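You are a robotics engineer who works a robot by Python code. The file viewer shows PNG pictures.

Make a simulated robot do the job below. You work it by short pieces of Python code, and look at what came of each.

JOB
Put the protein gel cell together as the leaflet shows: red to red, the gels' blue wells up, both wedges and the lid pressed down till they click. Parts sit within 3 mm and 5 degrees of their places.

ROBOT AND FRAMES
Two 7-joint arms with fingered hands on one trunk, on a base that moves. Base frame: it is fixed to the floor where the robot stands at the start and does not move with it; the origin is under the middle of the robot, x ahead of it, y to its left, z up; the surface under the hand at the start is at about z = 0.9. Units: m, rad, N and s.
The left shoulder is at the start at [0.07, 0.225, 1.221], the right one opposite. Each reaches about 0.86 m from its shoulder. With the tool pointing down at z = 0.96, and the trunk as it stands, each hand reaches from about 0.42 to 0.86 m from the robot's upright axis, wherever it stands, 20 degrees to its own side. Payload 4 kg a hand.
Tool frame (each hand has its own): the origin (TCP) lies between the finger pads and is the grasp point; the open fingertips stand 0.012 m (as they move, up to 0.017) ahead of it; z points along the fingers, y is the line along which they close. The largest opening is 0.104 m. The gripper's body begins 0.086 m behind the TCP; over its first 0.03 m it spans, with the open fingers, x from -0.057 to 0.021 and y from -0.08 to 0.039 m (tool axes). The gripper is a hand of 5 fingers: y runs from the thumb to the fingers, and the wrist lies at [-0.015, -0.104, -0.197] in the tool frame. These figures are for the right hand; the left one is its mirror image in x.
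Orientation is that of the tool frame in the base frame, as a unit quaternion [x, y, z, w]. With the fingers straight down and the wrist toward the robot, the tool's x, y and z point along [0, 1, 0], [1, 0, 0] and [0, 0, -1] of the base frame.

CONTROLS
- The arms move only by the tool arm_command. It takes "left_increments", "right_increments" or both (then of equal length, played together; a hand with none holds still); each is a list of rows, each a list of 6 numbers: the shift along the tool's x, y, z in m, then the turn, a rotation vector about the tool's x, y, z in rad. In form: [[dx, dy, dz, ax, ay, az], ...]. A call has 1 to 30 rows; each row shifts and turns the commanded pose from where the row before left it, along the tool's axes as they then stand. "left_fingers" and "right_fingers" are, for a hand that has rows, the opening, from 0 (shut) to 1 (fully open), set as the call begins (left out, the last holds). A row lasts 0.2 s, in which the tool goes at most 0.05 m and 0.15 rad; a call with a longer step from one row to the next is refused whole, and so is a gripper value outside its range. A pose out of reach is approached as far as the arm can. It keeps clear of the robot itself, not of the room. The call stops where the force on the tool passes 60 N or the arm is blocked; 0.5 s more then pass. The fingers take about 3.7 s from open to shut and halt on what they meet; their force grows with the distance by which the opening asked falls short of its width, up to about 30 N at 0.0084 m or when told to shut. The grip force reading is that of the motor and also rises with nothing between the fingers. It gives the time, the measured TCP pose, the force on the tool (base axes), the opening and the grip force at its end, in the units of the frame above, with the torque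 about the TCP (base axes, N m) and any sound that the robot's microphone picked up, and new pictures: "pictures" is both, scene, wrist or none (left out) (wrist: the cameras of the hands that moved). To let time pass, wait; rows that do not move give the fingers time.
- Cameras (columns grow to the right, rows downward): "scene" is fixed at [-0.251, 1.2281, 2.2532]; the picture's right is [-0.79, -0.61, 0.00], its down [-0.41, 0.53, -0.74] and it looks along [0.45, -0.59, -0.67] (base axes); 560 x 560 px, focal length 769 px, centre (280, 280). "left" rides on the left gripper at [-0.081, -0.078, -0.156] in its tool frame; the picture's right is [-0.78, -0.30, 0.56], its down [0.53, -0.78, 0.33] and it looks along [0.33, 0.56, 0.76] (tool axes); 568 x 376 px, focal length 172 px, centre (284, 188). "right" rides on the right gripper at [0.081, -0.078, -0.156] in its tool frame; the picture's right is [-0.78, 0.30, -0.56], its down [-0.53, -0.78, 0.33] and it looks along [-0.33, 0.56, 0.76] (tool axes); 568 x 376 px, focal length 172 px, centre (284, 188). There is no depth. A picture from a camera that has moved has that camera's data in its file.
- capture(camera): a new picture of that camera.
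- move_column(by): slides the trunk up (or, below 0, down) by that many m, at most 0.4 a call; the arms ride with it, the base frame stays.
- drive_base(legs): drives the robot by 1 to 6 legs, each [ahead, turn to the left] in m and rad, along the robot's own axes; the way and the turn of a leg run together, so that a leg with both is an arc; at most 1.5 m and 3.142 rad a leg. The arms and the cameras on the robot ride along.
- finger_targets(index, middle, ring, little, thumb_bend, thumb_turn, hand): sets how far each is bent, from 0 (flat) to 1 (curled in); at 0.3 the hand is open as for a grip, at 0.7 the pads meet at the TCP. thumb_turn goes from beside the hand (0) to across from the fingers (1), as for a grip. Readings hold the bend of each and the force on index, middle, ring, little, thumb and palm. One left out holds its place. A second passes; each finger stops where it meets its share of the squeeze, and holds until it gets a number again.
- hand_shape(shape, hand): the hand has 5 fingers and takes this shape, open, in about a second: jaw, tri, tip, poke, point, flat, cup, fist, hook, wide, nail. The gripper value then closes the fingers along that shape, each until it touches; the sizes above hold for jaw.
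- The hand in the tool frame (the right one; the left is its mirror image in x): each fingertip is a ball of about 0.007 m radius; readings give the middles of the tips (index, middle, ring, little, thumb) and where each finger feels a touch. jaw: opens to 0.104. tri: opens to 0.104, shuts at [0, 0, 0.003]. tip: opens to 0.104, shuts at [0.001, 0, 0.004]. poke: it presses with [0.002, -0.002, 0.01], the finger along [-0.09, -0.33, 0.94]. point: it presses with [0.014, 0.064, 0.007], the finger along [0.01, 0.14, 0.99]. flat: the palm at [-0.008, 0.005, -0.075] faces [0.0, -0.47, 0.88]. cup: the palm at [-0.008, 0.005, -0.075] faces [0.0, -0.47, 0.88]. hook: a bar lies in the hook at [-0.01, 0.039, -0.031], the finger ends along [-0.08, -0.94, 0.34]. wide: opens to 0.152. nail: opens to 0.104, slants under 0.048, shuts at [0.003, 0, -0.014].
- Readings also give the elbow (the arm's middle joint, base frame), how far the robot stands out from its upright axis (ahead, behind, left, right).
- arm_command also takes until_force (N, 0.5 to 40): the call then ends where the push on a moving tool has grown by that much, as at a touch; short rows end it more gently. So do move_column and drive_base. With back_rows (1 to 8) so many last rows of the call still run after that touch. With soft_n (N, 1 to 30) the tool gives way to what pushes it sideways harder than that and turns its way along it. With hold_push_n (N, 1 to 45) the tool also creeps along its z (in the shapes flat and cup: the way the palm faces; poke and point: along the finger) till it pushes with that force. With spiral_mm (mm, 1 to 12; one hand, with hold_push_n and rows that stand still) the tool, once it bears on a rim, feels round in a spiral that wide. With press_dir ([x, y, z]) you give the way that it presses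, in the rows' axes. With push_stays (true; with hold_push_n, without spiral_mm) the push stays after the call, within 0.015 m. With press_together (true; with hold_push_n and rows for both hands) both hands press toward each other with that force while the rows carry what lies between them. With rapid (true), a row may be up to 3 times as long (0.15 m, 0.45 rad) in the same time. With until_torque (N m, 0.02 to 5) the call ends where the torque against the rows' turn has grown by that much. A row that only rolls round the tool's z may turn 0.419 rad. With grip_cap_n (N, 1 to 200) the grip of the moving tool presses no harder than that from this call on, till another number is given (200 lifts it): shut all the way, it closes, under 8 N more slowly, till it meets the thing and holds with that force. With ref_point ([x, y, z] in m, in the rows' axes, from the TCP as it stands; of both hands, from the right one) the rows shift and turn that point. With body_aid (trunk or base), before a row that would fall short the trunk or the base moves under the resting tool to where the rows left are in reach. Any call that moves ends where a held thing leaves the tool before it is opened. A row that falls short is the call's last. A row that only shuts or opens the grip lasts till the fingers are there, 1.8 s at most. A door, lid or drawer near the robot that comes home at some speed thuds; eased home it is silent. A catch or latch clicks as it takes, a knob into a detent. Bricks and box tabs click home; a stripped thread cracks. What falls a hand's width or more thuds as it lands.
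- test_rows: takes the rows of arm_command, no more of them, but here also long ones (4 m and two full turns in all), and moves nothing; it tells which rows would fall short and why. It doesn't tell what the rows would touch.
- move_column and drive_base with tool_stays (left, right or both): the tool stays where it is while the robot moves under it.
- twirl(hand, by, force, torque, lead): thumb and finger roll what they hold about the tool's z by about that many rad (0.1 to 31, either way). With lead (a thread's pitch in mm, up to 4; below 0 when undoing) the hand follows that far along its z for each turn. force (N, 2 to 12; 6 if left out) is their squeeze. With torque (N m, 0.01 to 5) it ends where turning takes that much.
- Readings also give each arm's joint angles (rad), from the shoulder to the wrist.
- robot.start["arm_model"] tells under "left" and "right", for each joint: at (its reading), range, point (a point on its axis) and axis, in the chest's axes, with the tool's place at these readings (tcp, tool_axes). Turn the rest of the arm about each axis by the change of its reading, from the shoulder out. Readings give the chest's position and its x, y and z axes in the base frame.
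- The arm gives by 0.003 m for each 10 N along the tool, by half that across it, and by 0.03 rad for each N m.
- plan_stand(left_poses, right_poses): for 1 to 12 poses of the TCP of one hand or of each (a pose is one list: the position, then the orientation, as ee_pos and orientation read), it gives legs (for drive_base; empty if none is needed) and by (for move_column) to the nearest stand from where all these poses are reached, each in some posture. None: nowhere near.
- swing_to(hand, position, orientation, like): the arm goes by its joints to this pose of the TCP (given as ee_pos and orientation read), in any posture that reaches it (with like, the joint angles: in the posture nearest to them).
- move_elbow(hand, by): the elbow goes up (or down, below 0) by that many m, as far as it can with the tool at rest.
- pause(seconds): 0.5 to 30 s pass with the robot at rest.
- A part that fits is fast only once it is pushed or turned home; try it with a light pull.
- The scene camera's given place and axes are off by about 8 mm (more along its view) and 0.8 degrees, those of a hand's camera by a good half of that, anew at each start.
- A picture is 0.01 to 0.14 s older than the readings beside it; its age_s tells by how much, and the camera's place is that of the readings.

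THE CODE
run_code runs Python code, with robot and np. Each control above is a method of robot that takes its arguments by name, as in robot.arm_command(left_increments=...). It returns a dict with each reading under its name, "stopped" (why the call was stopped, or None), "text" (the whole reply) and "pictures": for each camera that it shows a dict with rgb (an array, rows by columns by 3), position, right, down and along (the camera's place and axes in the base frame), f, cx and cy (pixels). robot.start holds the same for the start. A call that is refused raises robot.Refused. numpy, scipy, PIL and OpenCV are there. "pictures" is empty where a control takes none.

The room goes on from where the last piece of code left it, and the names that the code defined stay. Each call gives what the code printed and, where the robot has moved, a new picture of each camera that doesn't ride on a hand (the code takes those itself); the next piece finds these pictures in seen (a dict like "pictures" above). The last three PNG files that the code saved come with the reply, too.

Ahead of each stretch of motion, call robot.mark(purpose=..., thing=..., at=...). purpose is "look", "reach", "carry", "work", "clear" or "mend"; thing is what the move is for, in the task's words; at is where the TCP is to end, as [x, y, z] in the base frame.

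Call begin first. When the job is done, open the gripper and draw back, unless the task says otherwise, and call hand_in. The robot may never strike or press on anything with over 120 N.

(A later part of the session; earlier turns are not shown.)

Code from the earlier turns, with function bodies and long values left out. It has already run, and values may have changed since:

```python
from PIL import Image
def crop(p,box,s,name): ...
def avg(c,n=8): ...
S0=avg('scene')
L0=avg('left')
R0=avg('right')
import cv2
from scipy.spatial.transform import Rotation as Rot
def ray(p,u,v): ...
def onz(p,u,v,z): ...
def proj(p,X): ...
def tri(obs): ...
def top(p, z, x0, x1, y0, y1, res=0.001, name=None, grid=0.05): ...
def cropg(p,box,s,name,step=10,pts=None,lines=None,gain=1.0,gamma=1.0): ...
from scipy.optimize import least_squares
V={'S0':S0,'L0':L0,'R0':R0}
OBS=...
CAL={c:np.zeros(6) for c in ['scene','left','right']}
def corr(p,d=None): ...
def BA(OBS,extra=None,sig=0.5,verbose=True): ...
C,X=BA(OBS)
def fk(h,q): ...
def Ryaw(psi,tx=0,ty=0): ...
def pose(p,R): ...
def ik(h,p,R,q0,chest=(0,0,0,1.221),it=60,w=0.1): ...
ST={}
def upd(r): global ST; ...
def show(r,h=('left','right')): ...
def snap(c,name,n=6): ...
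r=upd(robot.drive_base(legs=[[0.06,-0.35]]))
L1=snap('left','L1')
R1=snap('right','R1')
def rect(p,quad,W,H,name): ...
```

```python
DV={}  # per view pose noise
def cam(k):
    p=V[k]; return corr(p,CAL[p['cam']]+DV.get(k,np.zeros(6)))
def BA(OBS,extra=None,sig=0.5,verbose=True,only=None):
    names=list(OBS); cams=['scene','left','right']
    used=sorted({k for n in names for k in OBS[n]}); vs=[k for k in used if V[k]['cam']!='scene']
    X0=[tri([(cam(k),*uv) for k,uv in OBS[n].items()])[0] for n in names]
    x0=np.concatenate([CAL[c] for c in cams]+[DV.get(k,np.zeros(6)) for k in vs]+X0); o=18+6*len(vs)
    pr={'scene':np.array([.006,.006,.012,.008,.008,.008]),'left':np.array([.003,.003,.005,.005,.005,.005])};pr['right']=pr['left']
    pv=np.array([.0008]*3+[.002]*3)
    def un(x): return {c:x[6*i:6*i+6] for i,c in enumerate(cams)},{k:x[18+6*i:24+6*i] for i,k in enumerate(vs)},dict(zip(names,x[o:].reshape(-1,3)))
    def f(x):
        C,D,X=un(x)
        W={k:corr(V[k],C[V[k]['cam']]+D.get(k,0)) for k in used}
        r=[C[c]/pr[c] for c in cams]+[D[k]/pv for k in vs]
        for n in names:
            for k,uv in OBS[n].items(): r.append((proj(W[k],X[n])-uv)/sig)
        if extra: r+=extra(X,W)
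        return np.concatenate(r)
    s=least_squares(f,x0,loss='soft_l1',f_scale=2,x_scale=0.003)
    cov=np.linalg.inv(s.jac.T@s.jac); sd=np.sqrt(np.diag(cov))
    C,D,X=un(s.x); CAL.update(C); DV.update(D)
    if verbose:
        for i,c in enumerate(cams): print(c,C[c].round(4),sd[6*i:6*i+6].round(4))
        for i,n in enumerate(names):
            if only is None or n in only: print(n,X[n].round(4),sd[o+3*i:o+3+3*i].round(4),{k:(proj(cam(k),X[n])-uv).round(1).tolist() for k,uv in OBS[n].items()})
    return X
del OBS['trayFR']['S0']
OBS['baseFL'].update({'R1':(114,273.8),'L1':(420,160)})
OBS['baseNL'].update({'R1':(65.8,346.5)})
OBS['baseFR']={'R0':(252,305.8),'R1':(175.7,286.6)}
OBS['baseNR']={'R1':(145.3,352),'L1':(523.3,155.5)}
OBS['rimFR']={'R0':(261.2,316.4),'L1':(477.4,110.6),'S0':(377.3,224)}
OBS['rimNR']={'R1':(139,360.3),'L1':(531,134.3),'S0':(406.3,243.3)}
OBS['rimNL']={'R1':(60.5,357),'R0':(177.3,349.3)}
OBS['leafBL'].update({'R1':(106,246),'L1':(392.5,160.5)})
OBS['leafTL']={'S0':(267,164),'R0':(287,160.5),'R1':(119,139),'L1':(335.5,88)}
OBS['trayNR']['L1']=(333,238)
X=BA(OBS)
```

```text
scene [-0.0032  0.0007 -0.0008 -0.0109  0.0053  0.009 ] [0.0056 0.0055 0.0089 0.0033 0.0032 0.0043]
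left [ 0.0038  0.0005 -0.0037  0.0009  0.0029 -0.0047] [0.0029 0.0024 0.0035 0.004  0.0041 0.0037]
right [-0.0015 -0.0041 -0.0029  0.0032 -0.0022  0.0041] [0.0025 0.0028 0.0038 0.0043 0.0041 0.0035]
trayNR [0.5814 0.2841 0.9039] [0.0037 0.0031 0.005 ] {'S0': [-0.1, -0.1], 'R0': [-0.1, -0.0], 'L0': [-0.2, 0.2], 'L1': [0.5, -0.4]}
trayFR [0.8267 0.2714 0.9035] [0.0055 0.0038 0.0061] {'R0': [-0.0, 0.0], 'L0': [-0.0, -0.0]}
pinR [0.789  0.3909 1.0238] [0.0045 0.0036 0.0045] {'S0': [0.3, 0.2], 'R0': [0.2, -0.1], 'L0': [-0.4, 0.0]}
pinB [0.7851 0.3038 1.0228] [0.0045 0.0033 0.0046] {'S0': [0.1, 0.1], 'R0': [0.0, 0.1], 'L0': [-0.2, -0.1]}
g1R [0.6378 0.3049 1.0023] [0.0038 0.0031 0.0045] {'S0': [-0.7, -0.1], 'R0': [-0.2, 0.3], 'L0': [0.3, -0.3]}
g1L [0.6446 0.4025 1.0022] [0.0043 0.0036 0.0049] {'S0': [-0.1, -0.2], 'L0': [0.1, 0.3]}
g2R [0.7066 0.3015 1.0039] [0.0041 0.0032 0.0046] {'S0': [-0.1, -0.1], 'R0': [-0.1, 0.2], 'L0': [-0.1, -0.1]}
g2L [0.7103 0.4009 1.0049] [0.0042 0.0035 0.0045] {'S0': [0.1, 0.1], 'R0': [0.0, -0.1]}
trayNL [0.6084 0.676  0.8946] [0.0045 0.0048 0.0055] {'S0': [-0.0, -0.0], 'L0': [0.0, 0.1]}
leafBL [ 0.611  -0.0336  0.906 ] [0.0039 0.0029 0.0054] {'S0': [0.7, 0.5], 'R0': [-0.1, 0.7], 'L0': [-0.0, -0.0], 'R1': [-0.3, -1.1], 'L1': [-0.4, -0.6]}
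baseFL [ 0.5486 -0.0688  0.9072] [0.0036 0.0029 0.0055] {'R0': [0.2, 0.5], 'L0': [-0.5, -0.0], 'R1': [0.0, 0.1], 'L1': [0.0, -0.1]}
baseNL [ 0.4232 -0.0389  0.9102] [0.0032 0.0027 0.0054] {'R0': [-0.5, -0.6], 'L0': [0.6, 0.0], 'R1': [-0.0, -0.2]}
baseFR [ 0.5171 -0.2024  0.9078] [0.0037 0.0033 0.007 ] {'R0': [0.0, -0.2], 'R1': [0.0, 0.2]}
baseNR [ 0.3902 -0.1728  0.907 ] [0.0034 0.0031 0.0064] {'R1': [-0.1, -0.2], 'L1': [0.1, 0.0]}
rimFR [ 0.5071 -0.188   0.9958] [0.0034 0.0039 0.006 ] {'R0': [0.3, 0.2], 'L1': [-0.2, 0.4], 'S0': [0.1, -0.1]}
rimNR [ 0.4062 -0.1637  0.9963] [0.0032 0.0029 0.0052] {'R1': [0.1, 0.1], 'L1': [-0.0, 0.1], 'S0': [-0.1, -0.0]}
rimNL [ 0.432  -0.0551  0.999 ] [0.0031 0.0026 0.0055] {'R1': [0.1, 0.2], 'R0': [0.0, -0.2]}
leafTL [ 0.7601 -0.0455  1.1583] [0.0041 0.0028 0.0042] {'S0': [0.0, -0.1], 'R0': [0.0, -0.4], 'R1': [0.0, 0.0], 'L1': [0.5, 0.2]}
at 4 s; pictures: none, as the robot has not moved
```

```python
TC=np.array([0.4696,-0.121,0]); TY=-13.3
def Rz(d): return Rot.from_euler('z',d,degrees=True).as_matrix()
def T2B(u,v,z): return TC+Rz(TY)@np.array([u,v,z])
def B2T(p): return (np.asarray(p)-TC)@Rz(TY)
def toolcam(h,k):
    st=V[k].get('st',robot.start); Rt=Rot.from_quat(st[h+'_orientation']).as_matrix(); p=corr(V[k])
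    return Rt.T@(p['position']-np.array(st[h+'_ee_pos'])), Rt.T@np.stack([p['right'],p['down'],p['along']],1)
def vcam(h,p,R):
    t,Rc=toolcam(h,'R0' if h=='right' else 'L0'); M=R@Rc
    return dict(position=p+R@t,right=M[:,0],down=M[:,1],along=M[:,2],f=172.,cx=284.,cy=188.)
print(toolcam('right','R0'),toolcam('right','R1'))
handpts=np.array([[.006,.066,.003],[-.028,.066,0],[-.05,.06,-.019],[0,-.066,.002],[.02,.07,-.04],[-.057,.04,-.086],[.021,.04,-.086],[.021,-.08,-.086],[-.057,-.08,-.086],[.081,-.078,-.156],[-.015,-.104,-.197]])
vp=np.array([T2B(u,v,z) for u in(-.055,.055) for v in(-.058,.058) for z in(0.97,1.0)]+[T2B(u,v,1.10) for u in(-.04,.04) for v in(-.05,.05)])
nl=np.cross(X['leafTL']-X['leafBL'],np.array([-0.07,-1,0])); nl/=np.linalg.norm(nl); nl*=np.sign(nl[2]); print(nl)
chest=(0.0585,-0.0102,-0.34,1.332)
from scipy.optimize import minimize
def cost(x,vb=False):
    p=x[:3]; R=Ryaw(*(x[3:]*100)); c=vcam('right',p,R); uv=proj(c,vp)
    pen=(np.maximum(0,12-uv[:,0])**2+np.maximum(0,uv[:,0]-250)**2+np.maximum(0,12-uv[:,1])**2+np.maximum(0,uv[:,1]-364)**2).sum()*1e-3
    H=p+handpts@R.T; Ht=B2T(H); rad=np.hypot(Ht[:,0],Ht[:,1]); need=np.interp(H[:,2],[0.98,1.1],[0.145,0.2])
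    pen+=1e4*((np.maximum(0,need-rad)**2).sum()+(np.maximum(0,0.955-H[:,2])**2).sum()+(np.maximum(0,0.06-(H-X['leafBL'])@nl)**2).sum())
    ct=B2T(c['position'])
    pen+=300*ct[0]**2+300*(ct[2]-1.135)**2+30*ct[1]**2+0.5*(x[3]+.2)**2+x[4]**2+x[5]**2
    if vb: print(uv.min(0),uv.max(0),ct,H.round(3),rad.round(3),((H-X['leafBL'])@nl).round(3))
    return pen
s=minimize(cost,[0.5,-0.35,1.0,0.3,0,0.3]); print(s.x,s.fun); cost(s.x,True)
q,e,m,pts=ik('right',s.x[:3],Ryaw(*(s.x[3:]*100)),ST['right_joint angles'],chest); print(q.round(2),e,m,pts.round(2))
```

```text
(array([ 0.08465407, -0.07910637, -0.1605568 ]), array([[-0.77874655, -0.53471663, -0.32807306],
       [ 0.29691447, -0.77483563,  0.55809635],
       [-0.5526261 ,  0.33720597,  0.76216568]])) (array([ 0.08483383, -0.07799689, -0.15780306]), array([[-0.77842012, -0.53280876, -0.33192913],
       [ 0.29570578, -0.77765353,  0.55480904],
       [-0.55373297,  0.33372116,  0.76289579]]))
[-0.85816196  0.06007134  0.50985242]
[ 0.48170711 -0.28178768  0.96955907  0.1623019   0.00571881  0.30345465] 1.4952619986791138
[11.81457252 11.96861288] [239.39813467 218.30058072] [-0.01450816 -0.19879842  1.15166761] [[ 0.543 -0.257  0.969]
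 [ 0.552 -0.287  0.955]
 [ 0.554 -0.316  0.96 ]
 [ 0.418 -0.299  0.968]
 [ 0.55  -0.265  1.013]
 [ 0.546 -0.359  1.015]
 [ 0.528 -0.295  1.054]
 [ 0.413 -0.328  1.055]
 [ 0.431 -0.393  1.016]
 [ 0.411 -0.312  1.146]
 [ 0.415 -0.418  1.133]] [0.155 0.185 0.212 0.186 0.165 0.251 0.183 0.215 0.275 0.199 0.302] [0.077 0.061 0.06  0.181 0.093 0.091 0.131 0.228 0.189 0.277 0.261]
[ 0.87  0.89 -1.24  1.71 -1.55  0.71 -2.98] 0.019981494670761074 0.020000000000000018 [[ 0.07 -0.18  1.33]
 [ 0.05 -0.25  1.33]
 [ 0.07 -0.33  1.29]
 [ 0.13 -0.53  1.19]
 [ 0.23 -0.51  1.17]
 [ 0.41 -0.42  1.13]
 [ 0.44 -0.39  1.1 ]]
at 4 s; pictures: none, as the robot has not moved
```

```python
from scipy.spatial.transform import Slerp
from scipy.interpolate import PchipInterpolator
for i in range(3):
    r=robot.capture(camera='right'); print(r.get('right_ee_pos'),r['pictures']['right']['position'],r['pictures']['right']['along'],r['time_s'] if 'time_s' in r else None)
def meas(h,r=None):
    r=r or ST; return np.array(r[h+'_ee_pos']),Rot.from_quat(r[h+'_orientation']).as_matrix()
def fkb(h,r=None):
    r=r or ST; t,R,_,_=fk(h,r[h+'_joint angles']); A=np.array(r['chest axes']).T
    return A@t+np.array(r['chest position']),A@R
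CMD={h:meas(h) for h in('left','right')}
def path(h,wps,step=0.04,rstep=0.13,start=None,smooth=True):
    # smooth path through waypoints [(p,R),...] from the commanded pose; gives poses
    W=[start or CMD[h]]+[(np.array(p,float),R) for p,R in wps]
    d=[max(np.linalg.norm(b[0]-a[0])/step,Rot.from_matrix(a[1].T@b[1]).magnitude()/rstep,1e-6) for a,b in zip(W,W[1:])]
    s=np.concatenate([[0],np.cumsum(d)]); Pp=np.array([w[0] for w in W])
    fp=PchipInterpolator(s,Pp) if smooth else (lambda t:np.stack([np.interp(t,s,Pp[:,i]) for i in range(3)],-1))
    fr=Slerp(s,Rot.from_matrix([w[1] for w in W]))
    tt=np.linspace(0,s[-1],400); pp=fp(tt); rr=fr(tt)
    dl=np.maximum(np.linalg.norm(np.diff(pp,axis=0),axis=1)/step,(rr[:-1].inv()*rr[1:]).magnitude()/rstep); L=np.concatenate([[0],np.cumsum(dl)])
    n=max(1,int(np.ceil(L[-1]-1e-6))); t=np.clip(np.interp(np.linspace(0,L[-1],n+1)[1:],L,tt),0,s[-1]); t[-1]=s[-1]
    return list(zip(fp(t),fr(t).as_matrix()))
def rows(h,poses,start=None):
    p,R=start or CMD[h]; out=[]
    for p2,R2 in poses:
        out.append([float(v) for v in np.concatenate([R.T@(p2-p),Rot.from_matrix(R.T@R2).as_rotvec()])]); p,R=p2,R2
    return out
def test(h,poses):
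    r=robot.test_rows(**{h+'_increments':rows(h,poses)}); print(r['text']); return r
for h in CMD: print(fkb(h)[0],meas(h)[0])
cands=[]
for ps,tx in [(16,0),(30,0),(45,0),(0,0),(-15,0),(30,15),(30,-15)]:
    s=minimize(lambda y:cost(np.array([y[0],y[1],y[2],ps/100,tx/100,y[3]])),[0.5,-0.35,1.0,0.3]); y=s.x
    R=Ryaw(ps,tx,y[3]*100); q=ST['right_joint angles']; ms=[]
    po=path('right',[(y[:3],R)])
    for p_,R_ in po: q,e,m,pts=ik('right',p_,R_,q,chest,it=20); ms.append(m)
    print(ps,tx,y.round(3),round(s.fun,2),B2T(vcam('right',y[:3],R)['position']).round(3),q.round(2),round(e,4),round(min(ms),2)); test('right',po)
```

```text
None [ 0.5689 -0.1559  1.4985] [ 0.4103 -0.5001 -0.7627] None
None [ 0.5689 -0.1559  1.4985] [ 0.4103 -0.5001 -0.7627] None
None [ 0.5689 -0.1559  1.4985] [ 0.4103 -0.5001 -0.7627] None
[0.49995594 0.24089917 1.3417227 ] [0.5009 0.2409 1.3429]
[ 0.61614257 -0.25771612  1.34290649] [ 0.6168 -0.2581  1.3434]
16 0 [ 0.482 -0.281  0.969  0.303] 1.5 [-0.016 -0.199  1.15 ] [ 0.98  0.91 -1.39  1.72 -1.48  0.62 -2.98] 0.022 0.02
every row is in reach
right fingertips at the last pose, as now bent (base frame): [[0.535, -0.258, 0.969], [0.54, -0.272, 0.96], [0.544, -0.288, 0.955], [0.549, -0.31, 0.963], [0.424, -0.296, 0.967]]
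30 0 [ 0.477 -0.297  0.97   0.311] 1.94 [-0.003 -0.232  1.151] [ 0.7   0.75 -0.88  1.53 -1.47  1.09 -2.98] 0.137 0.02
right hand would fall short: row 10, 11 (row 10: joint 7 at its end (1 is at the shoulder); short by 0.035 m and 0.105 rad; another posture of the arm reaches the last pose; with body_aid the robot looks for a place from which the rows are in reach)
right fingertips at the last pose, as now bent (base frame): [[0.523, -0.262, 0.97], [0.53, -0.274, 0.961], [0.539, -0.288, 0.955], [0.548, -0.309, 0.964], [0.424, -0.326, 0.968]]
45 0 [ 0.486 -0.324  0.987  0.274] 2.95 [ 0.02  -0.26   1.168] [ 0.79  0.62 -0.79  1.31 -1.48  1.39 -2.98] 0.2252 0.02
right hand would fall short: row 7, 8, 9, 10 (row 7: joint 7 at its end (1 is at the shoulder); short by 0.011 m and 0.035 rad; another posture of the arm reaches the last pose; with body_aid the robot looks for a place from which the rows are in reach)
right fingertips at the last pose, as now bent (base frame): [[0.522, -0.278, 0.986], [0.533, -0.288, 0.977], [0.545, -0.3, 0.973], [0.559, -0.317, 0.983], [0.443, -0.365, 0.984]]
0 0 [ 0.486 -0.258  0.977  0.45 ] 1.59 [-0.017 -0.2    1.151] [ 0.97  0.95 -1.51  1.78 -1.47  0.32 -2.75] 0.0 0.25
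every row is in reach
right fingertips at the last pose, as now bent (base frame): [[0.544, -0.252, 0.979], [0.545, -0.263, 0.966], [0.545, -0.278, 0.957], [0.542, -0.302, 0.96], [0.427, -0.257, 0.976]]
-15 0 [ 0.497 -0.283  0.989  0.589] 2.27 [-0.018 -0.243  1.145] [ 1.14  1.   -1.84  1.78 -1.97 -0.12 -1.93] 0.0 0.52
every row is in reach
right fingertips at the last pose, as now bent (base frame): [[0.553, -0.293, 0.992], [0.552, -0.301, 0.977], [0.549, -0.313, 0.965], [0.541, -0.335, 0.962], [0.439, -0.266, 0.988]]
30 15 [ 0.48  -0.291  0.986  0.338] 2.65 [ 0.041 -0.197  1.181] [ 0.93  0.69 -1.09  1.45 -1.47  1.24 -2.98] 0.0642 0.02
right hand would fall short: row 10 (row 10: joint 7 at its end (1 is at the shoulder); short by 0.038 m and 0.105 rad; another posture of the arm reaches the last pose; with body_aid the robot looks for a place from which the rows are in reach)
right fingertips at the last pose, as now bent (base frame): [[0.525, -0.257, 0.972], [0.53, -0.269, 0.961], [0.537, -0.284, 0.956], [0.548, -0.304, 0.963], [0.429, -0.318, 1.0]]
30 -15 [ 0.512 -0.313  1.002  0.189] 2.23 [-0.023 -0.241  1.155] [ 0.72  0.83 -0.9   1.62 -1.43  0.82 -2.98] 0.1906 0.02
right hand would fall short: row 9, 10 (row 9: joint 7 at its end (1 is at the shoulder); short by 0.032 m and 0.087 rad; another posture of the arm reaches the last pose; with body_aid the robot looks for a place from which the rows are in reach)
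right fingertips at the last pose, as now bent (base frame): [[0.557, -0.279, 1.015], [0.567, -0.292, 1.009], [0.576, -0.306, 1.008], [0.582, -0.327, 1.02], [0.462, -0.341, 0.984]]
at 4 s; pictures: scene
```

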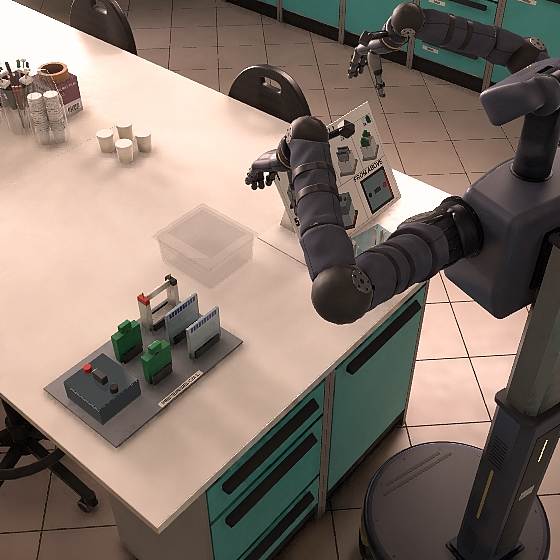

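```python
def resample(po,start,n):
    W=[start]+po; s=np.linspace(0,1,len(W)); t=np.linspace(0,1,n+1)[1:]
    Pp=np.array([w[0] for w in W]); fr=Slerp(s,Rot.from_matrix([w[1] for w in W]))
    return list(zip(np.stack([np.interp(t,s,Pp[:,i]) for i in range(3)],-1),fr(t).as_matrix()))
LOG=[]
def go(left=None,right=None,quiet=False,**kw):
    d={h:p for h,p in(('left',left),('right',right)) if p is not None}; n=max(len(p) for p in d.values())
    for h in d:
        if len(d[h])<n: d[h]=resample(d[h],CMD[h],n)
    r=upd(robot.arm_command(**{h+'_increments':rows(h,d[h]) for h in d},**kw))
    for h in d:
        m=meas(h)
        if r['stopped'] is None and not any(k in kw for k in('hold_push_n','soft_n')) and np.linalg.norm(m[0]-d[h][-1][0])<0.008: CMD[h]=d[h][-1]; ok=True
        else: CMD[h]=m; ok=False
        LOG.append((h,ok,d[h][-1],r))
        print(h,'meas-cmd mm',((m[0]-d[h][-1][0])*1e3).round(1),'fk',((fkb(h)[0]-d[h][-1][0])*1e3).round(1),'rot mrad',(Rot.from_matrix(m[1]@d[h][-1][1].T).as_rotvec()*1e3).round(1),'' if ok else 'RESET')
    if not quiet: show(r,tuple(d))
    return r
def fing(h='left'):
    for k in ST:
        if k.startswith(h) and any(s in k for s in('bend','finger','touch','shape')): print(k,ST[k])
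CMD['left']=(np.array([0.5005,0.2409,1.3425]),Ryaw(-19.6)); CMD['right']=(np.array([0.6165,-0.258,1.343]),Ryaw(-19.55))
robot.mark(purpose='reach',thing='electrode core',at=[0.787,0.347,1.005])
r=upd(robot.hand_shape(shape='tri',hand='left')); fing()
pl=path('left',[([0.70,0.325,1.15],Ryaw(-6))]); pr=path('right',[([0.535,-0.20,1.085],Ryaw(-10,0,20))])
test('left',pl);test('right',pr)
r=go(left=pl,right=pr,left_fingers=0.38); fing()
L2=snap('left','L2');R2=snap('right','R2')
crop(L2,(0,0,568,376),2,'a.png');crop(R2,(0,0,568,376),2,'b.png');
```

```text
left_shape tri
left_bend [0.31, 0.3, 0.93, 0.93, 0.3, 0.97]
left_finger forces [0.1, 0.0, 0.0, 0.0, 0.0, 0.1]
left_fingertips [[-0.0085, 0.0577, 0.0035], [0.0085, 0.0594, 0.004], [0.0252, -0.0066, -0.0525], [0.0356, -0.0092, -0.0566], [0.0001, -0.0585, 0.0019]]
every row is in reach
left fingertips at the last pose, as now bent (base frame): [[0.757, 0.31, 1.146], [0.76, 0.328, 1.145], [0.696, 0.35, 1.201], [0.695, 0.362, 1.206], [0.641, 0.331, 1.147]]
every row is in reach
right fingertips at the last pose, as now bent (base frame): [[0.593, -0.203, 1.084], [0.592, -0.219, 1.077], [0.589, -0.236, 1.075], [0.583, -0.256, 1.088], [0.477, -0.189, 1.083]]
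left meas-cmd mm [-0.2 -0.1  1.7] fk [-0.7  0.4  0.8] rot mrad [ 1.3 -1.5 -2.8] 
right meas-cmd mm [ 0.4 -0.3 -2.5] fk [-0.8  0.8 -3. ] rot mrad [-0.8 -0.4 -2.5] 
t 7.5 stopped None base [0.0583, -0.0105, -0.34] chest [0.0591, -0.0096, 1.3321]
left [0.6998, 0.3249, 1.1517] yaw -6.16 z [ 0.001  0.001 -1.   ] F [-0.1, -0.2, 0.3] M [0.0, 0.04, -0.01] w 0.0401 0.1 q [0.641, 1.641, -0.642, 1.787, 1.33, -0.974, 0.501] el [0.3196, 0.4845, 1.3509]
right [0.5354, -0.2003, 1.0825] yaw -10.14 z [ 0.061  0.336 -0.94 ] F [0.3, -0.3, -0.1] M [-0.02, 0.01, -0.02] w 0.104 0.0 q [1.318, 0.667, -1.503, 2.018, -2.327, 1.072, -1.709] el [0.2317, -0.5114, 1.2648]
  >> left joints allow a turn about the tool's z of: [1.92, -1.396]
  >> right joints allow a turn about the tool's z of: [5.236, -0.698]
left_shape tri
left_bend [0.55, 0.55, 0.95, 0.96, 0.54, 1.0]
left_finger forces [0.1, 0.0, 0.0, 0.1, 0.0, 0.0]
left_fingertips [[-0.0077, 0.0266, 0.0042], [0.0096, 0.0261, 0.0027], [0.025, -0.0068, -0.0551], [0.0371, -0.0075, -0.0619], [0.0003, -0.027, 0.0028]]
at 8 s; pictures: scene, a.png, b.png
```

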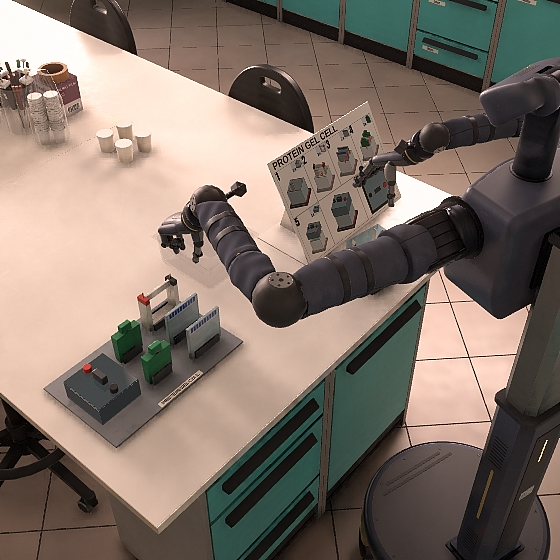

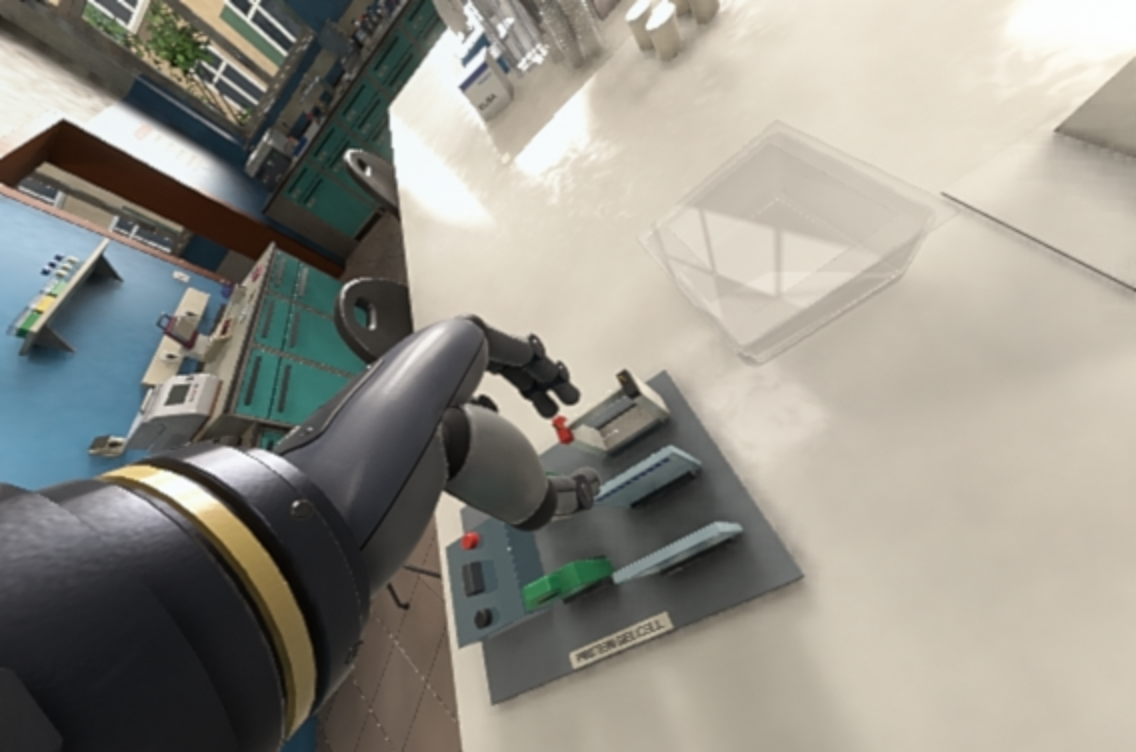

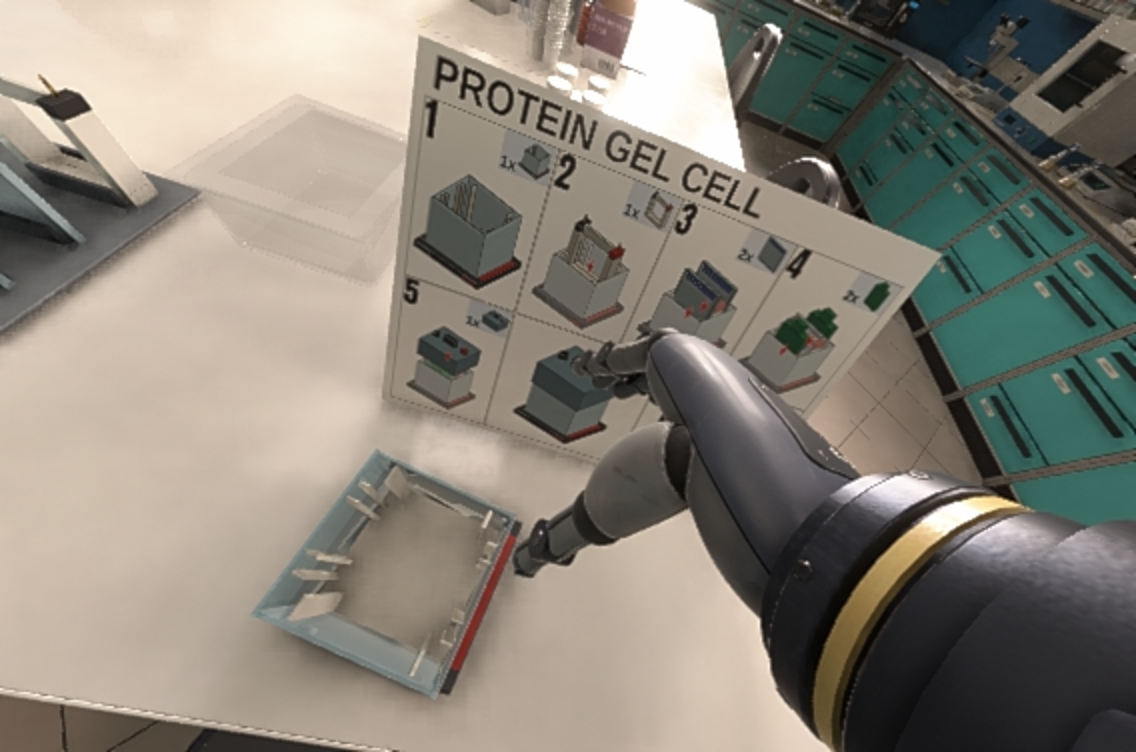

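```python
cropg(R2,(120,218,268,355),8,'a.png');cropg(L2,(220,175,410,360),6,'b.png',gamma=0.8);crop(R2,(200,60,460,230),5,'c.png');
```

```text
at 8 s; pictures: a.png, b.png, c.png
```

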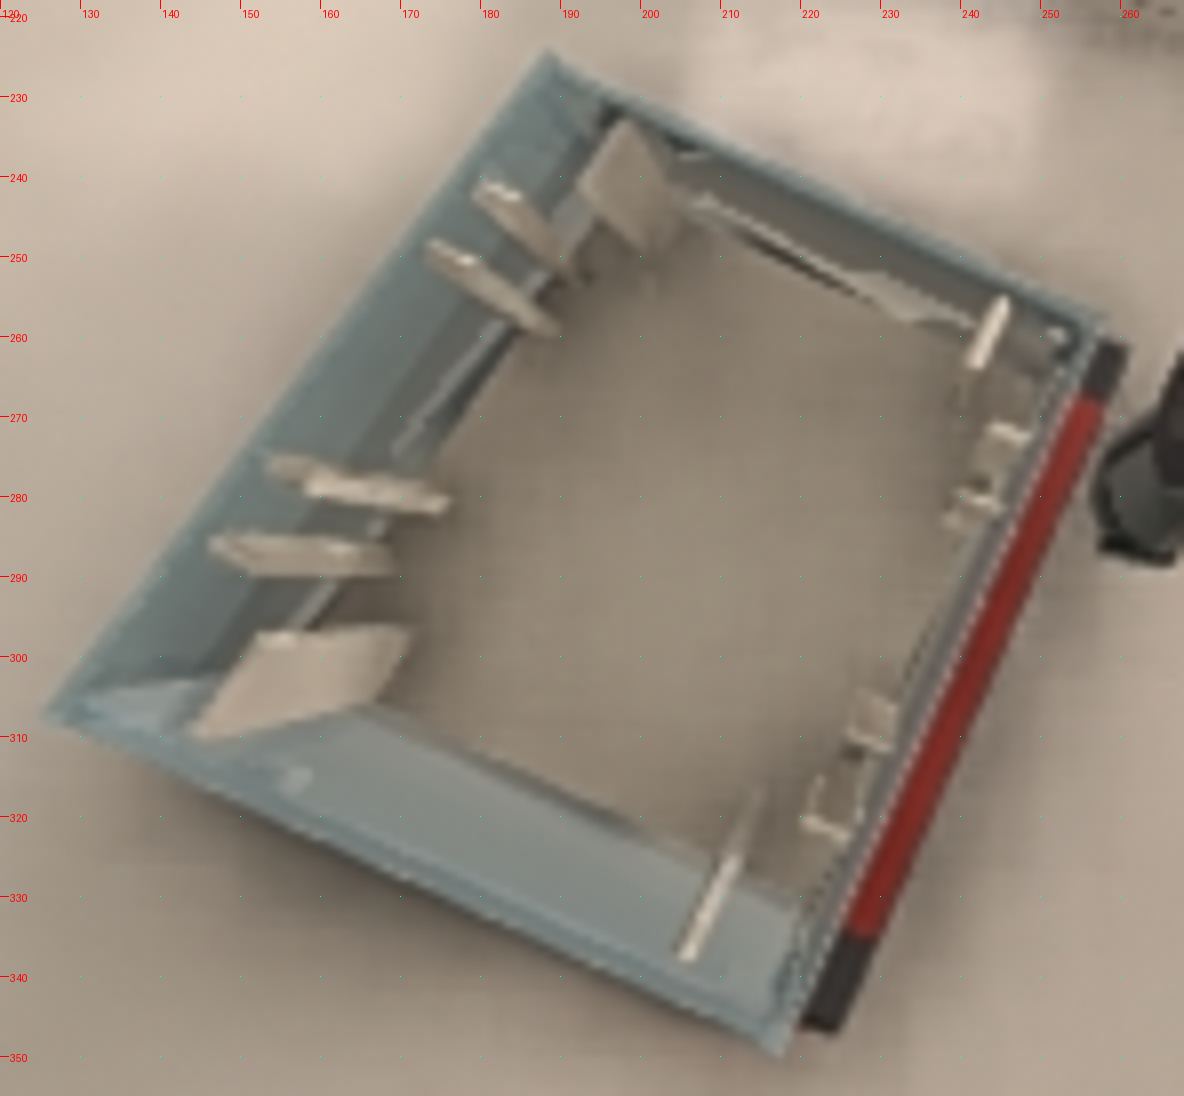

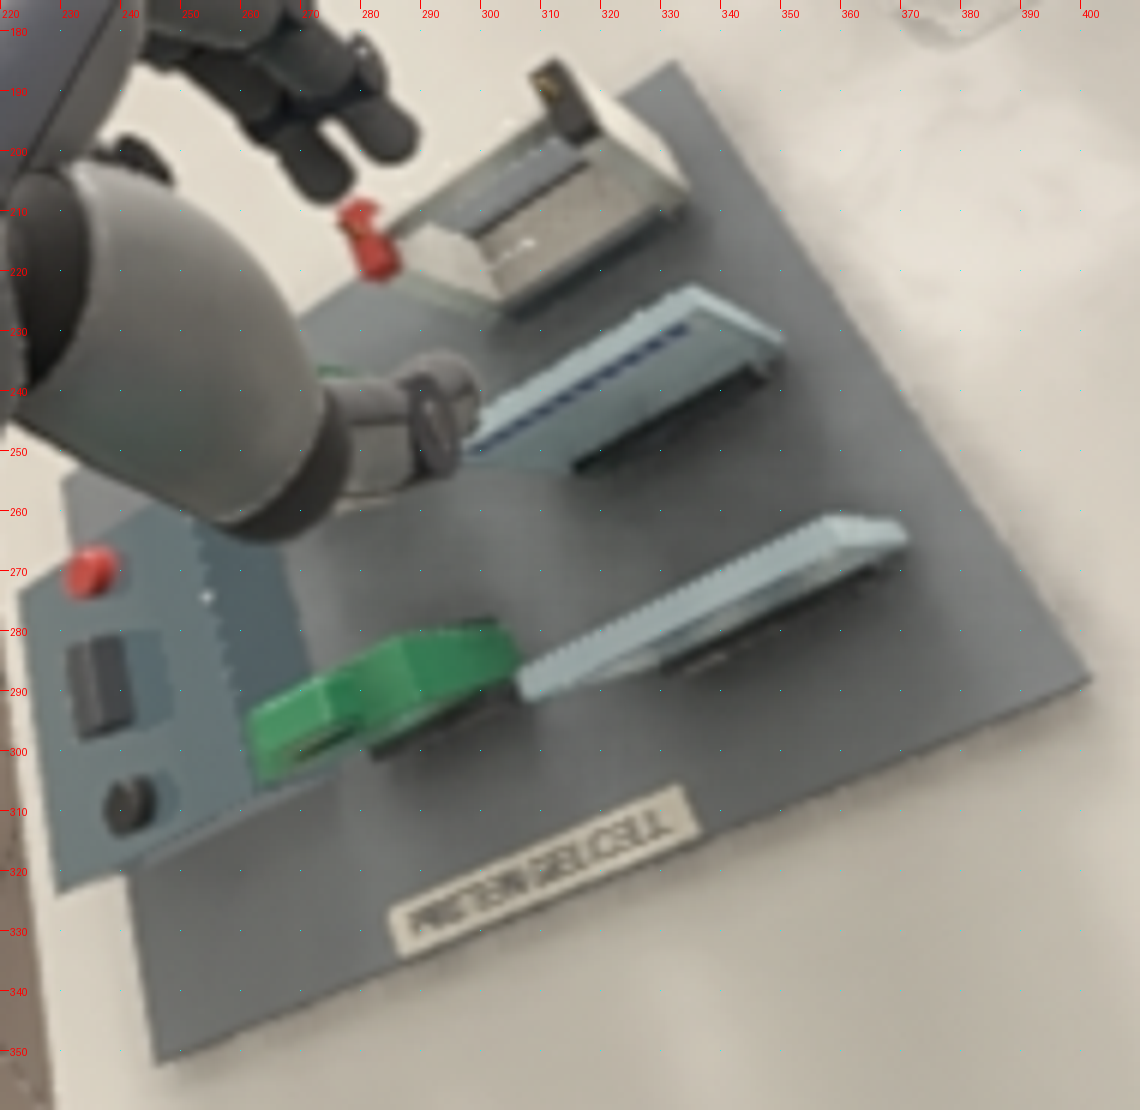

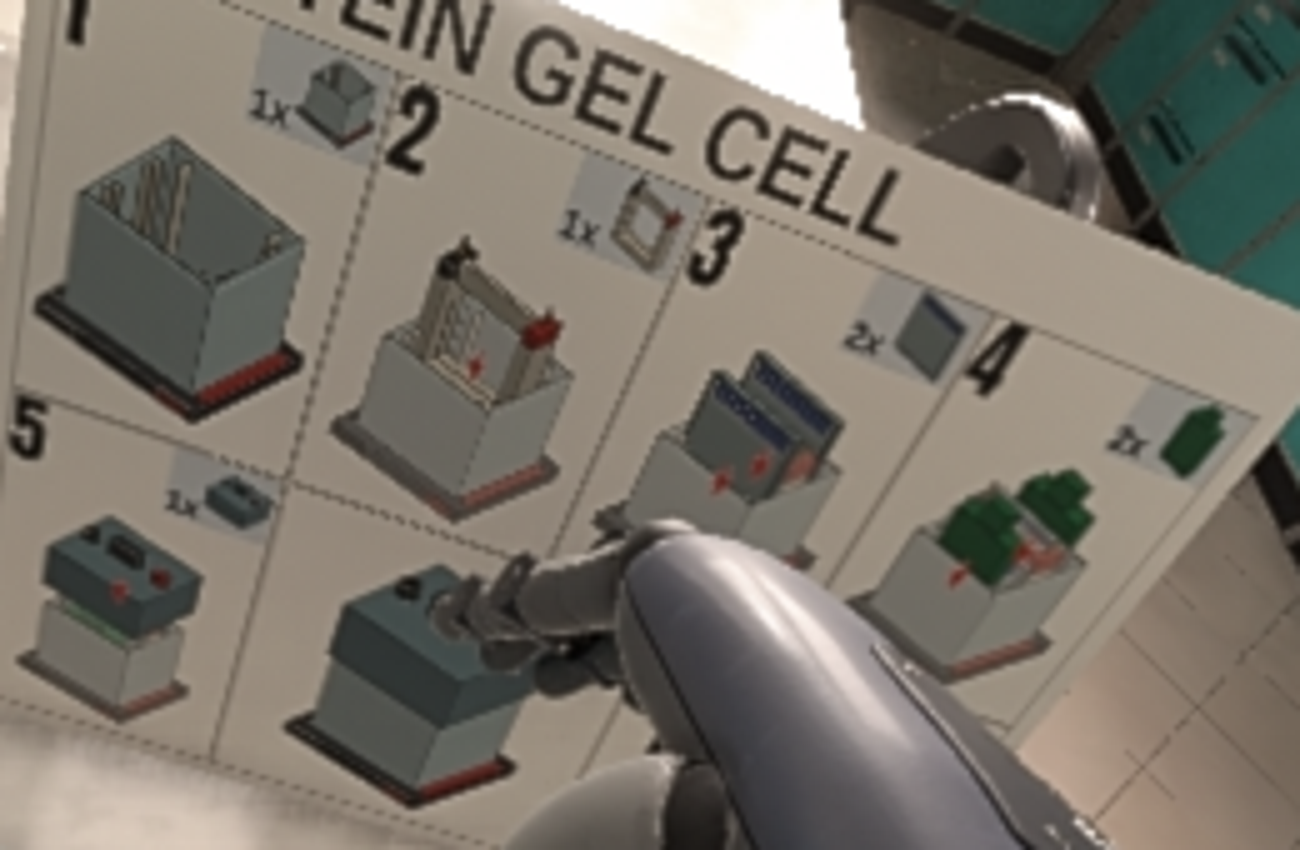

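```python
OBS['rimFL']={'R2':(188.3,223.9),'L1':(431.3,143)}
OBS['rimNL']['R2']=(125.2,307.3); OBS['rimNR']['R2']=(217.8,350.5); OBS['rimFR']['R2']=(258,257.5)
OBS['baseFR']['R2']=(261.3,261.2); OBS['baseNR']['R2']=(224.3,347.8)
OBS['leafTL']['R2']=(209.5,17.5); OBS['leafBL']['R2']=(191.5,199.5)
OBS['trayNR']['L2']=(402.3,288); OBS['trayFR']['L2']=(332.5,184.7); OBS['trayNL']['L2']=(246,352.5)
OBS['g1R']['L2']=(358.3,262.5); OBS['g1L']['L2']=(306.8,289.6); OBS['g2R']['L2']=(335,223.6)
OBS['pinB']['L2']=(309,187.7); OBS['pinR']['L2']=(276.7,210.3)
OBS['pinB']['R2']=(19,37.3); OBS['trayFR']['R2']=(101.5,95.3)
def extra(X,W):
    r=[]
    z=np.array([X[n][2] for n in('trayNR','trayFR','trayNL')]); r.append((z-z.mean())/0.0007)
    z=np.array([X[n][2] for n in('rimFL','rimFR','rimNL','rimNR')]); r.append((z-z.mean())/0.0003)
    r.append((X['rimFL']+X['rimNR']-X['rimFR']-X['rimNL'])/0.0003)
    r.append([(np.linalg.norm(X['rimFL']-X['rimNR'])-np.linalg.norm(X['rimFR']-X['rimNL']))/0.0003])
    z=np.array([X[n][2] for n in('g1R','g1L','g2R','g2L')]); r.append((z-z.mean())/0.0005)
    r.append([(X['pinR'][2]-X['pinB'][2])/0.0003])
    return r
X=BA(OBS,extra)
def tips(h,st): p,R=meas(h,st); return p+np.array(st[h+'_fingertips'])@R.T
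print(proj(cam('L2'),tips('left',ST)),proj(V['L2'],tips('left',ST)))
cropg(L2,(250,170,320,265),10,'a.png',pts=proj(cam('L2'),tips('left',ST)),gamma=0.7)
```

```text
scene [-0.0027  0.0004 -0.0029 -0.0097  0.004   0.0105] [0.0054 0.0055 0.0066 0.003  0.003  0.0034]
left [ 0.0029  0.0013 -0.0055  0.0043 -0.0011 -0.004 ] [0.0024 0.0022 0.003  0.003  0.003  0.003 ]
right [-0.0008 -0.0069 -0.0048  0.0009  0.0008  0.0058] [0.0021 0.0026 0.0032 0.0031 0.0033 0.0032]
trayNR [0.5844 0.2847 0.9045] [0.003  0.0022 0.0033] {'S0': [-0.3, 0.3], 'R0': [0.2, 0.2], 'L0': [-0.1, 0.1], 'L1': [0.5, -0.5], 'L2': [-0.2, 0.2]}
trayFR [0.8314 0.2711 0.904 ] [0.0036 0.0024 0.0033] {'R0': [0.4, 0.1], 'L0': [0.3, 0.0], 'L2': [-0.2, -0.2], 'R2': [-0.5, 0.0]}
pinR [0.7927 0.3904 1.026 ] [0.0034 0.0025 0.0031] {'S0': [0.3, -0.1], 'R0': [0.6, 0.0], 'L0': [0.0, -0.2], 'L2': [-0.8, 1.8]}
pinB [0.7881 0.3037 1.026 ] [0.0033 0.0023 0.0031] {'S0': [-0.0, -0.2], 'R0': [-0.1, -0.3], 'L0': [-0.1, -0.4], 'L2': [0.2, 0.6], 'R2': [0.3, -0.0]}
g1R [0.6407 0.3052 1.0056] [0.003  0.0022 0.0031] {'S0': [-0.9, -0.5], 'R0': [-0.6, 0.0], 'L0': [0.2, -0.8], 'L2': [0.4, -0.2]}
g1L [0.6445 0.4046 1.0061] [0.0031 0.0024 0.0031] {'S0': [0.2, 0.2], 'L0': [-0.1, 0.8], 'L2': [0.1, -0.4]}
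g2R [0.7098 0.3021 1.0059] [0.0031 0.0022 0.0031] {'S0': [-0.5, -0.0], 'R0': [-0.3, 0.0], 'L0': [-0.1, -0.1], 'L2': [0.4, -0.2]}
g2L [0.7138 0.4014 1.0062] [0.0032 0.0025 0.0031] {'S0': [-0.2, 0.3], 'R0': [0.0, 0.2]}
trayNL [0.6061 0.6787 0.9039] [0.0035 0.0031 0.0033] {'S0': [0.4, -0.2], 'L0': [-0.8, 0.8], 'L2': [-0.2, -0.3]}
leafBL [ 0.6128 -0.0339  0.9063] [0.003  0.0022 0.0034] {'S0': [1.0, 1.0], 'R0': [-0.0, 0.9], 'L0': [0.1, 0.1], 'R1': [0.1, -1.0], 'L1': [-0.1, -0.5], 'R2': [-0.4, -0.9]}
baseFL [ 0.5503 -0.0684  0.9084] [0.0029 0.0022 0.0036] {'R0': [0.2, 0.5], 'L0': [-0.6, -0.1], 'R1': [0.1, 0.1], 'L1': [0.1, -0.0]}
baseNL [ 0.4244 -0.0379  0.9112] [0.0027 0.0022 0.0035] {'R0': [-0.6, -0.5], 'L0': [0.4, -0.1], 'R1': [0.1, -0.0]}
baseFR [ 0.518  -0.2017  0.91  ] [0.0029 0.0024 0.0048] {'R0': [-0.1, -0.2], 'R1': [-0.0, 0.3], 'R2': [0.2, -0.1]}
baseNR [ 0.3916 -0.1709  0.9101] [0.0029 0.0023 0.0042] {'R1': [-0.5, -0.1], 'L1': [0.2, 0.1], 'R2': [0.3, -0.1]}
rimFR [ 0.5083 -0.1863  0.9997] [0.0028 0.0023 0.0032] {'R0': [0.3, 0.2], 'L1': [-0.3, 0.2], 'S0': [0.1, -0.3], 'R2': [0.7, -0.0]}
rimNR [ 0.4073 -0.1617  0.9997] [0.0027 0.0022 0.0032] {'R1': [-0.4, 0.5], 'L1': [-0.0, -0.0], 'S0': [-0.1, -0.0], 'R2': [0.0, -0.3]}
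rimNL [ 0.4337 -0.0539  0.9998] [0.0027 0.0021 0.0032] {'R1': [0.4, -0.1], 'R0': [0.0, -0.7], 'R2': [-0.3, 0.5]}
leafTL [ 0.762  -0.0457  1.1609] [0.0031 0.0022 0.003 ] {'S0': [0.1, -0.1], 'R0': [0.1, -0.3], 'R1': [-0.1, -0.0], 'L1': [0.4, 0.2], 'R2': [0.0, 0.1]}
rimFL [ 0.5346 -0.0786  0.9998] [0.0028 0.0021 0.0032] {'R2': [-0.2, 0.5], 'L1': [-0.2, -0.0]}
[[281.44399526 196.95088409]
 [270.03183359 204.13066021]
 [226.77119228 225.80017603]
 [211.65273286 231.42956988]
 [289.36323854 241.7706    ]] [[283.63415864 197.90672521]
 [271.91040946 205.27524186]
 [228.02495647 228.54137993]
 [212.40969342 234.45958519]
 [292.34446997 244.24664539]]
at 8 s; pictures: a.png
```

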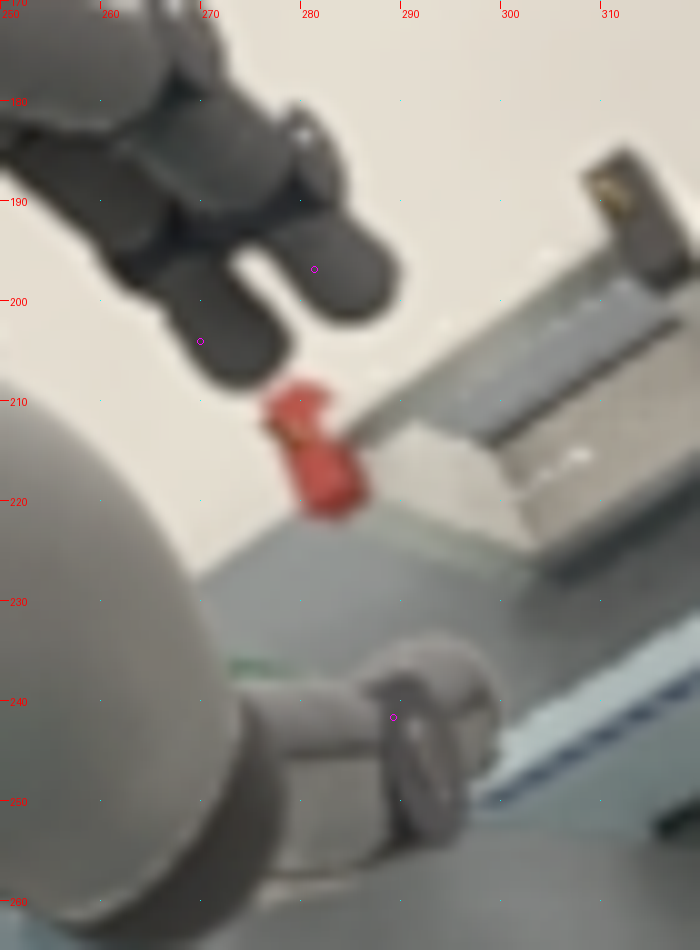

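```python
for k in ['L0','L1','L2','R0','R1','R2']:
    h=V[k]['cam']; st=V[k].get('st',robot.start); p,R=meas(h,st); c=V[k]
    print(k,(R.T@(c['position']-p)).round(4),(R.T@c['along']).round(4),(R.T@c['right']).round(4))
cropg(R2,(245,160,335,300),7,'a.png',pts=proj(cam('R2'),tips('right',ST)),gamma=0.6)
cropg(L1,(230,150,320,290),7,'b.png',pts=proj(cam('L1'),tips('left',L1['st'])),gamma=0.6)
print(proj(cam('R2'),tips('right',ST)).round(1),proj(cam('L1'),tips('left',L1['st'])).round(1))
```

```text
L0 [-0.0811 -0.078  -0.1537] [0.3337 0.5558 0.7615] [-0.7761 -0.2965  0.5566]
L1 [-0.0806 -0.0782 -0.1546] [0.3356 0.5535 0.7623] [-0.7764 -0.2957  0.5566]
L2 [-0.0816 -0.0771 -0.1542] [0.3321 0.5549 0.7628] [-0.7776 -0.2968  0.5543]
R0 [ 0.0804 -0.0802 -0.1578] [-0.3314  0.5563  0.762 ] [-0.7759  0.299  -0.5557]
R1 [ 0.0806 -0.0791 -0.1551] [-0.3353  0.553   0.7628] [-0.7756  0.2977 -0.5567]
R2 [ 0.0809 -0.0801 -0.1547] [-0.3331  0.5531  0.7636] [-0.7782  0.2961 -0.5539]
[[293.2 181.8]
 [302.7 188.5]
 [313.3 193.7]
 [331.3 196.1]
 [266.5 278.9]] [[273.4 177. ]
 [264.1 184.4]
 [253.4 189.5]
 [235.1 191.6]
 [299.9 272.2]]
at 8 s; pictures: a.png, b.png
```

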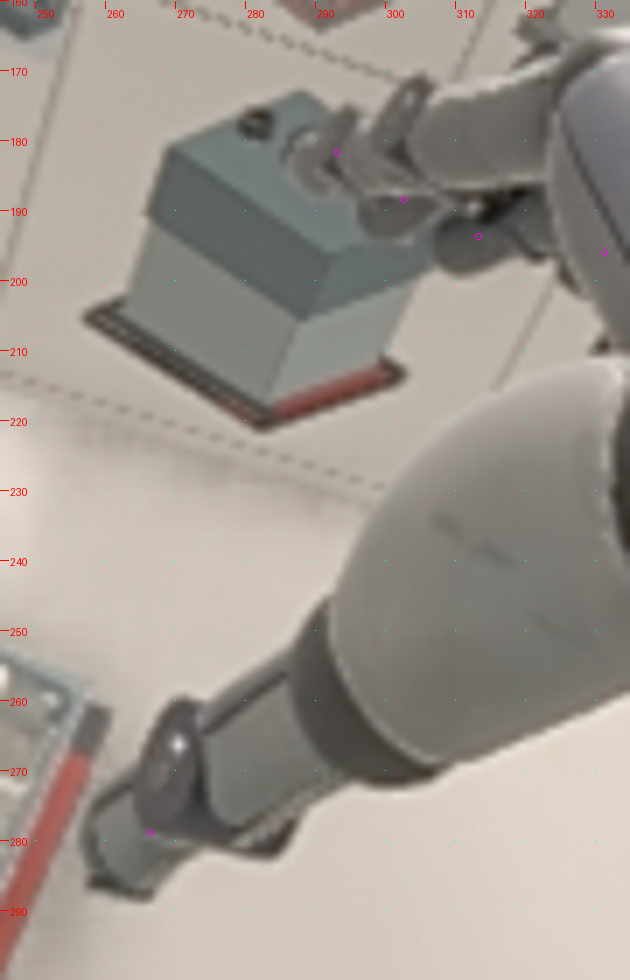

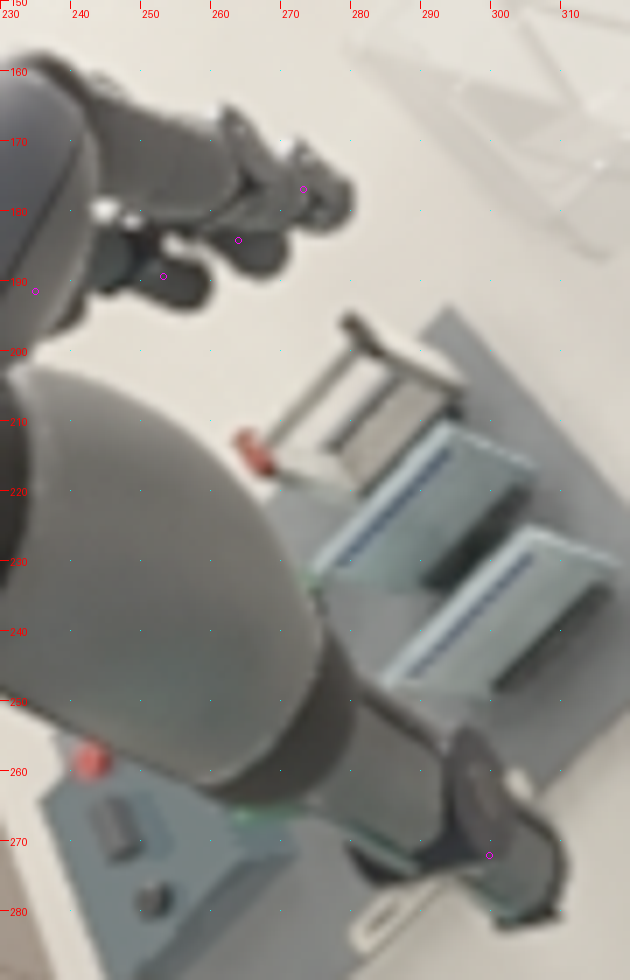

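```python
pl=path('left',[([0.775,0.344,1.085],Ryaw(-3)),([0.789,0.347,1.045],Ryaw(-3))]); pr=path('right',[([0.486,-0.26,0.98],Ryaw(0,0,45))])
test('right',pr)
r=go(left=pl,right=pr)
L3=snap('left','L3');R3=snap('right','R3')
cropg(L3,(220,150,460,376),5,'a.png',gamma=0.8);crop(R3,(0,0,568,376),2,'b.png');cropg(R3,(90,70,270,250),6,'c.png')
```

```text
every row is in reach
right fingertips at the last pose, as now bent (base frame): [[0.544, -0.253, 0.982], [0.545, -0.265, 0.969], [0.545, -0.28, 0.96], [0.543, -0.304, 0.963], [0.427, -0.258, 0.979]]
left meas-cmd mm [-0.2 -0.7 -1. ] fk [-0.4  1.3 -0.5] rot mrad [ 1.4 -1.5 -2.8] 
right meas-cmd mm [-1.2 -1.7  0.9] fk [-1.  -0.8  0.3] rot mrad [-1.8 -1.  -5. ] 
t 8.9 stopped None base [0.0583, -0.0105, -0.34] chest [0.0587, -0.0099, 1.3324]
left [0.7888, 0.3463, 1.044] yaw -3.16 z [ 0.001  0.001 -1.   ] F [-0.2, 0.1, 0.3] M [0.0, 0.0, 0.0] w 0.0401 0.1 q [0.663, 1.25, -0.641, 1.328, 1.133, -0.932, 0.305] el [0.3849, 0.4418, 1.2493]
right [0.4848, -0.2617, 0.9809] yaw -0.29 z [ 0.004  0.706 -0.708] F [-0.3, 0.2, 0.0] M [0.01, 0.02, 0.03] w 0.104 0.0 q [1.068, 0.96, -1.627, 1.792, -1.422, 0.265, -2.752] el [0.1321, -0.55, 1.2338]
  >> left joints allow a turn about the tool's z of: [1.222, -2.094]
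  >> right joints allow a turn about the tool's z of: [0.0, 0.0]
at 9 s; pictures: scene, a.png, b.png, c.png
```

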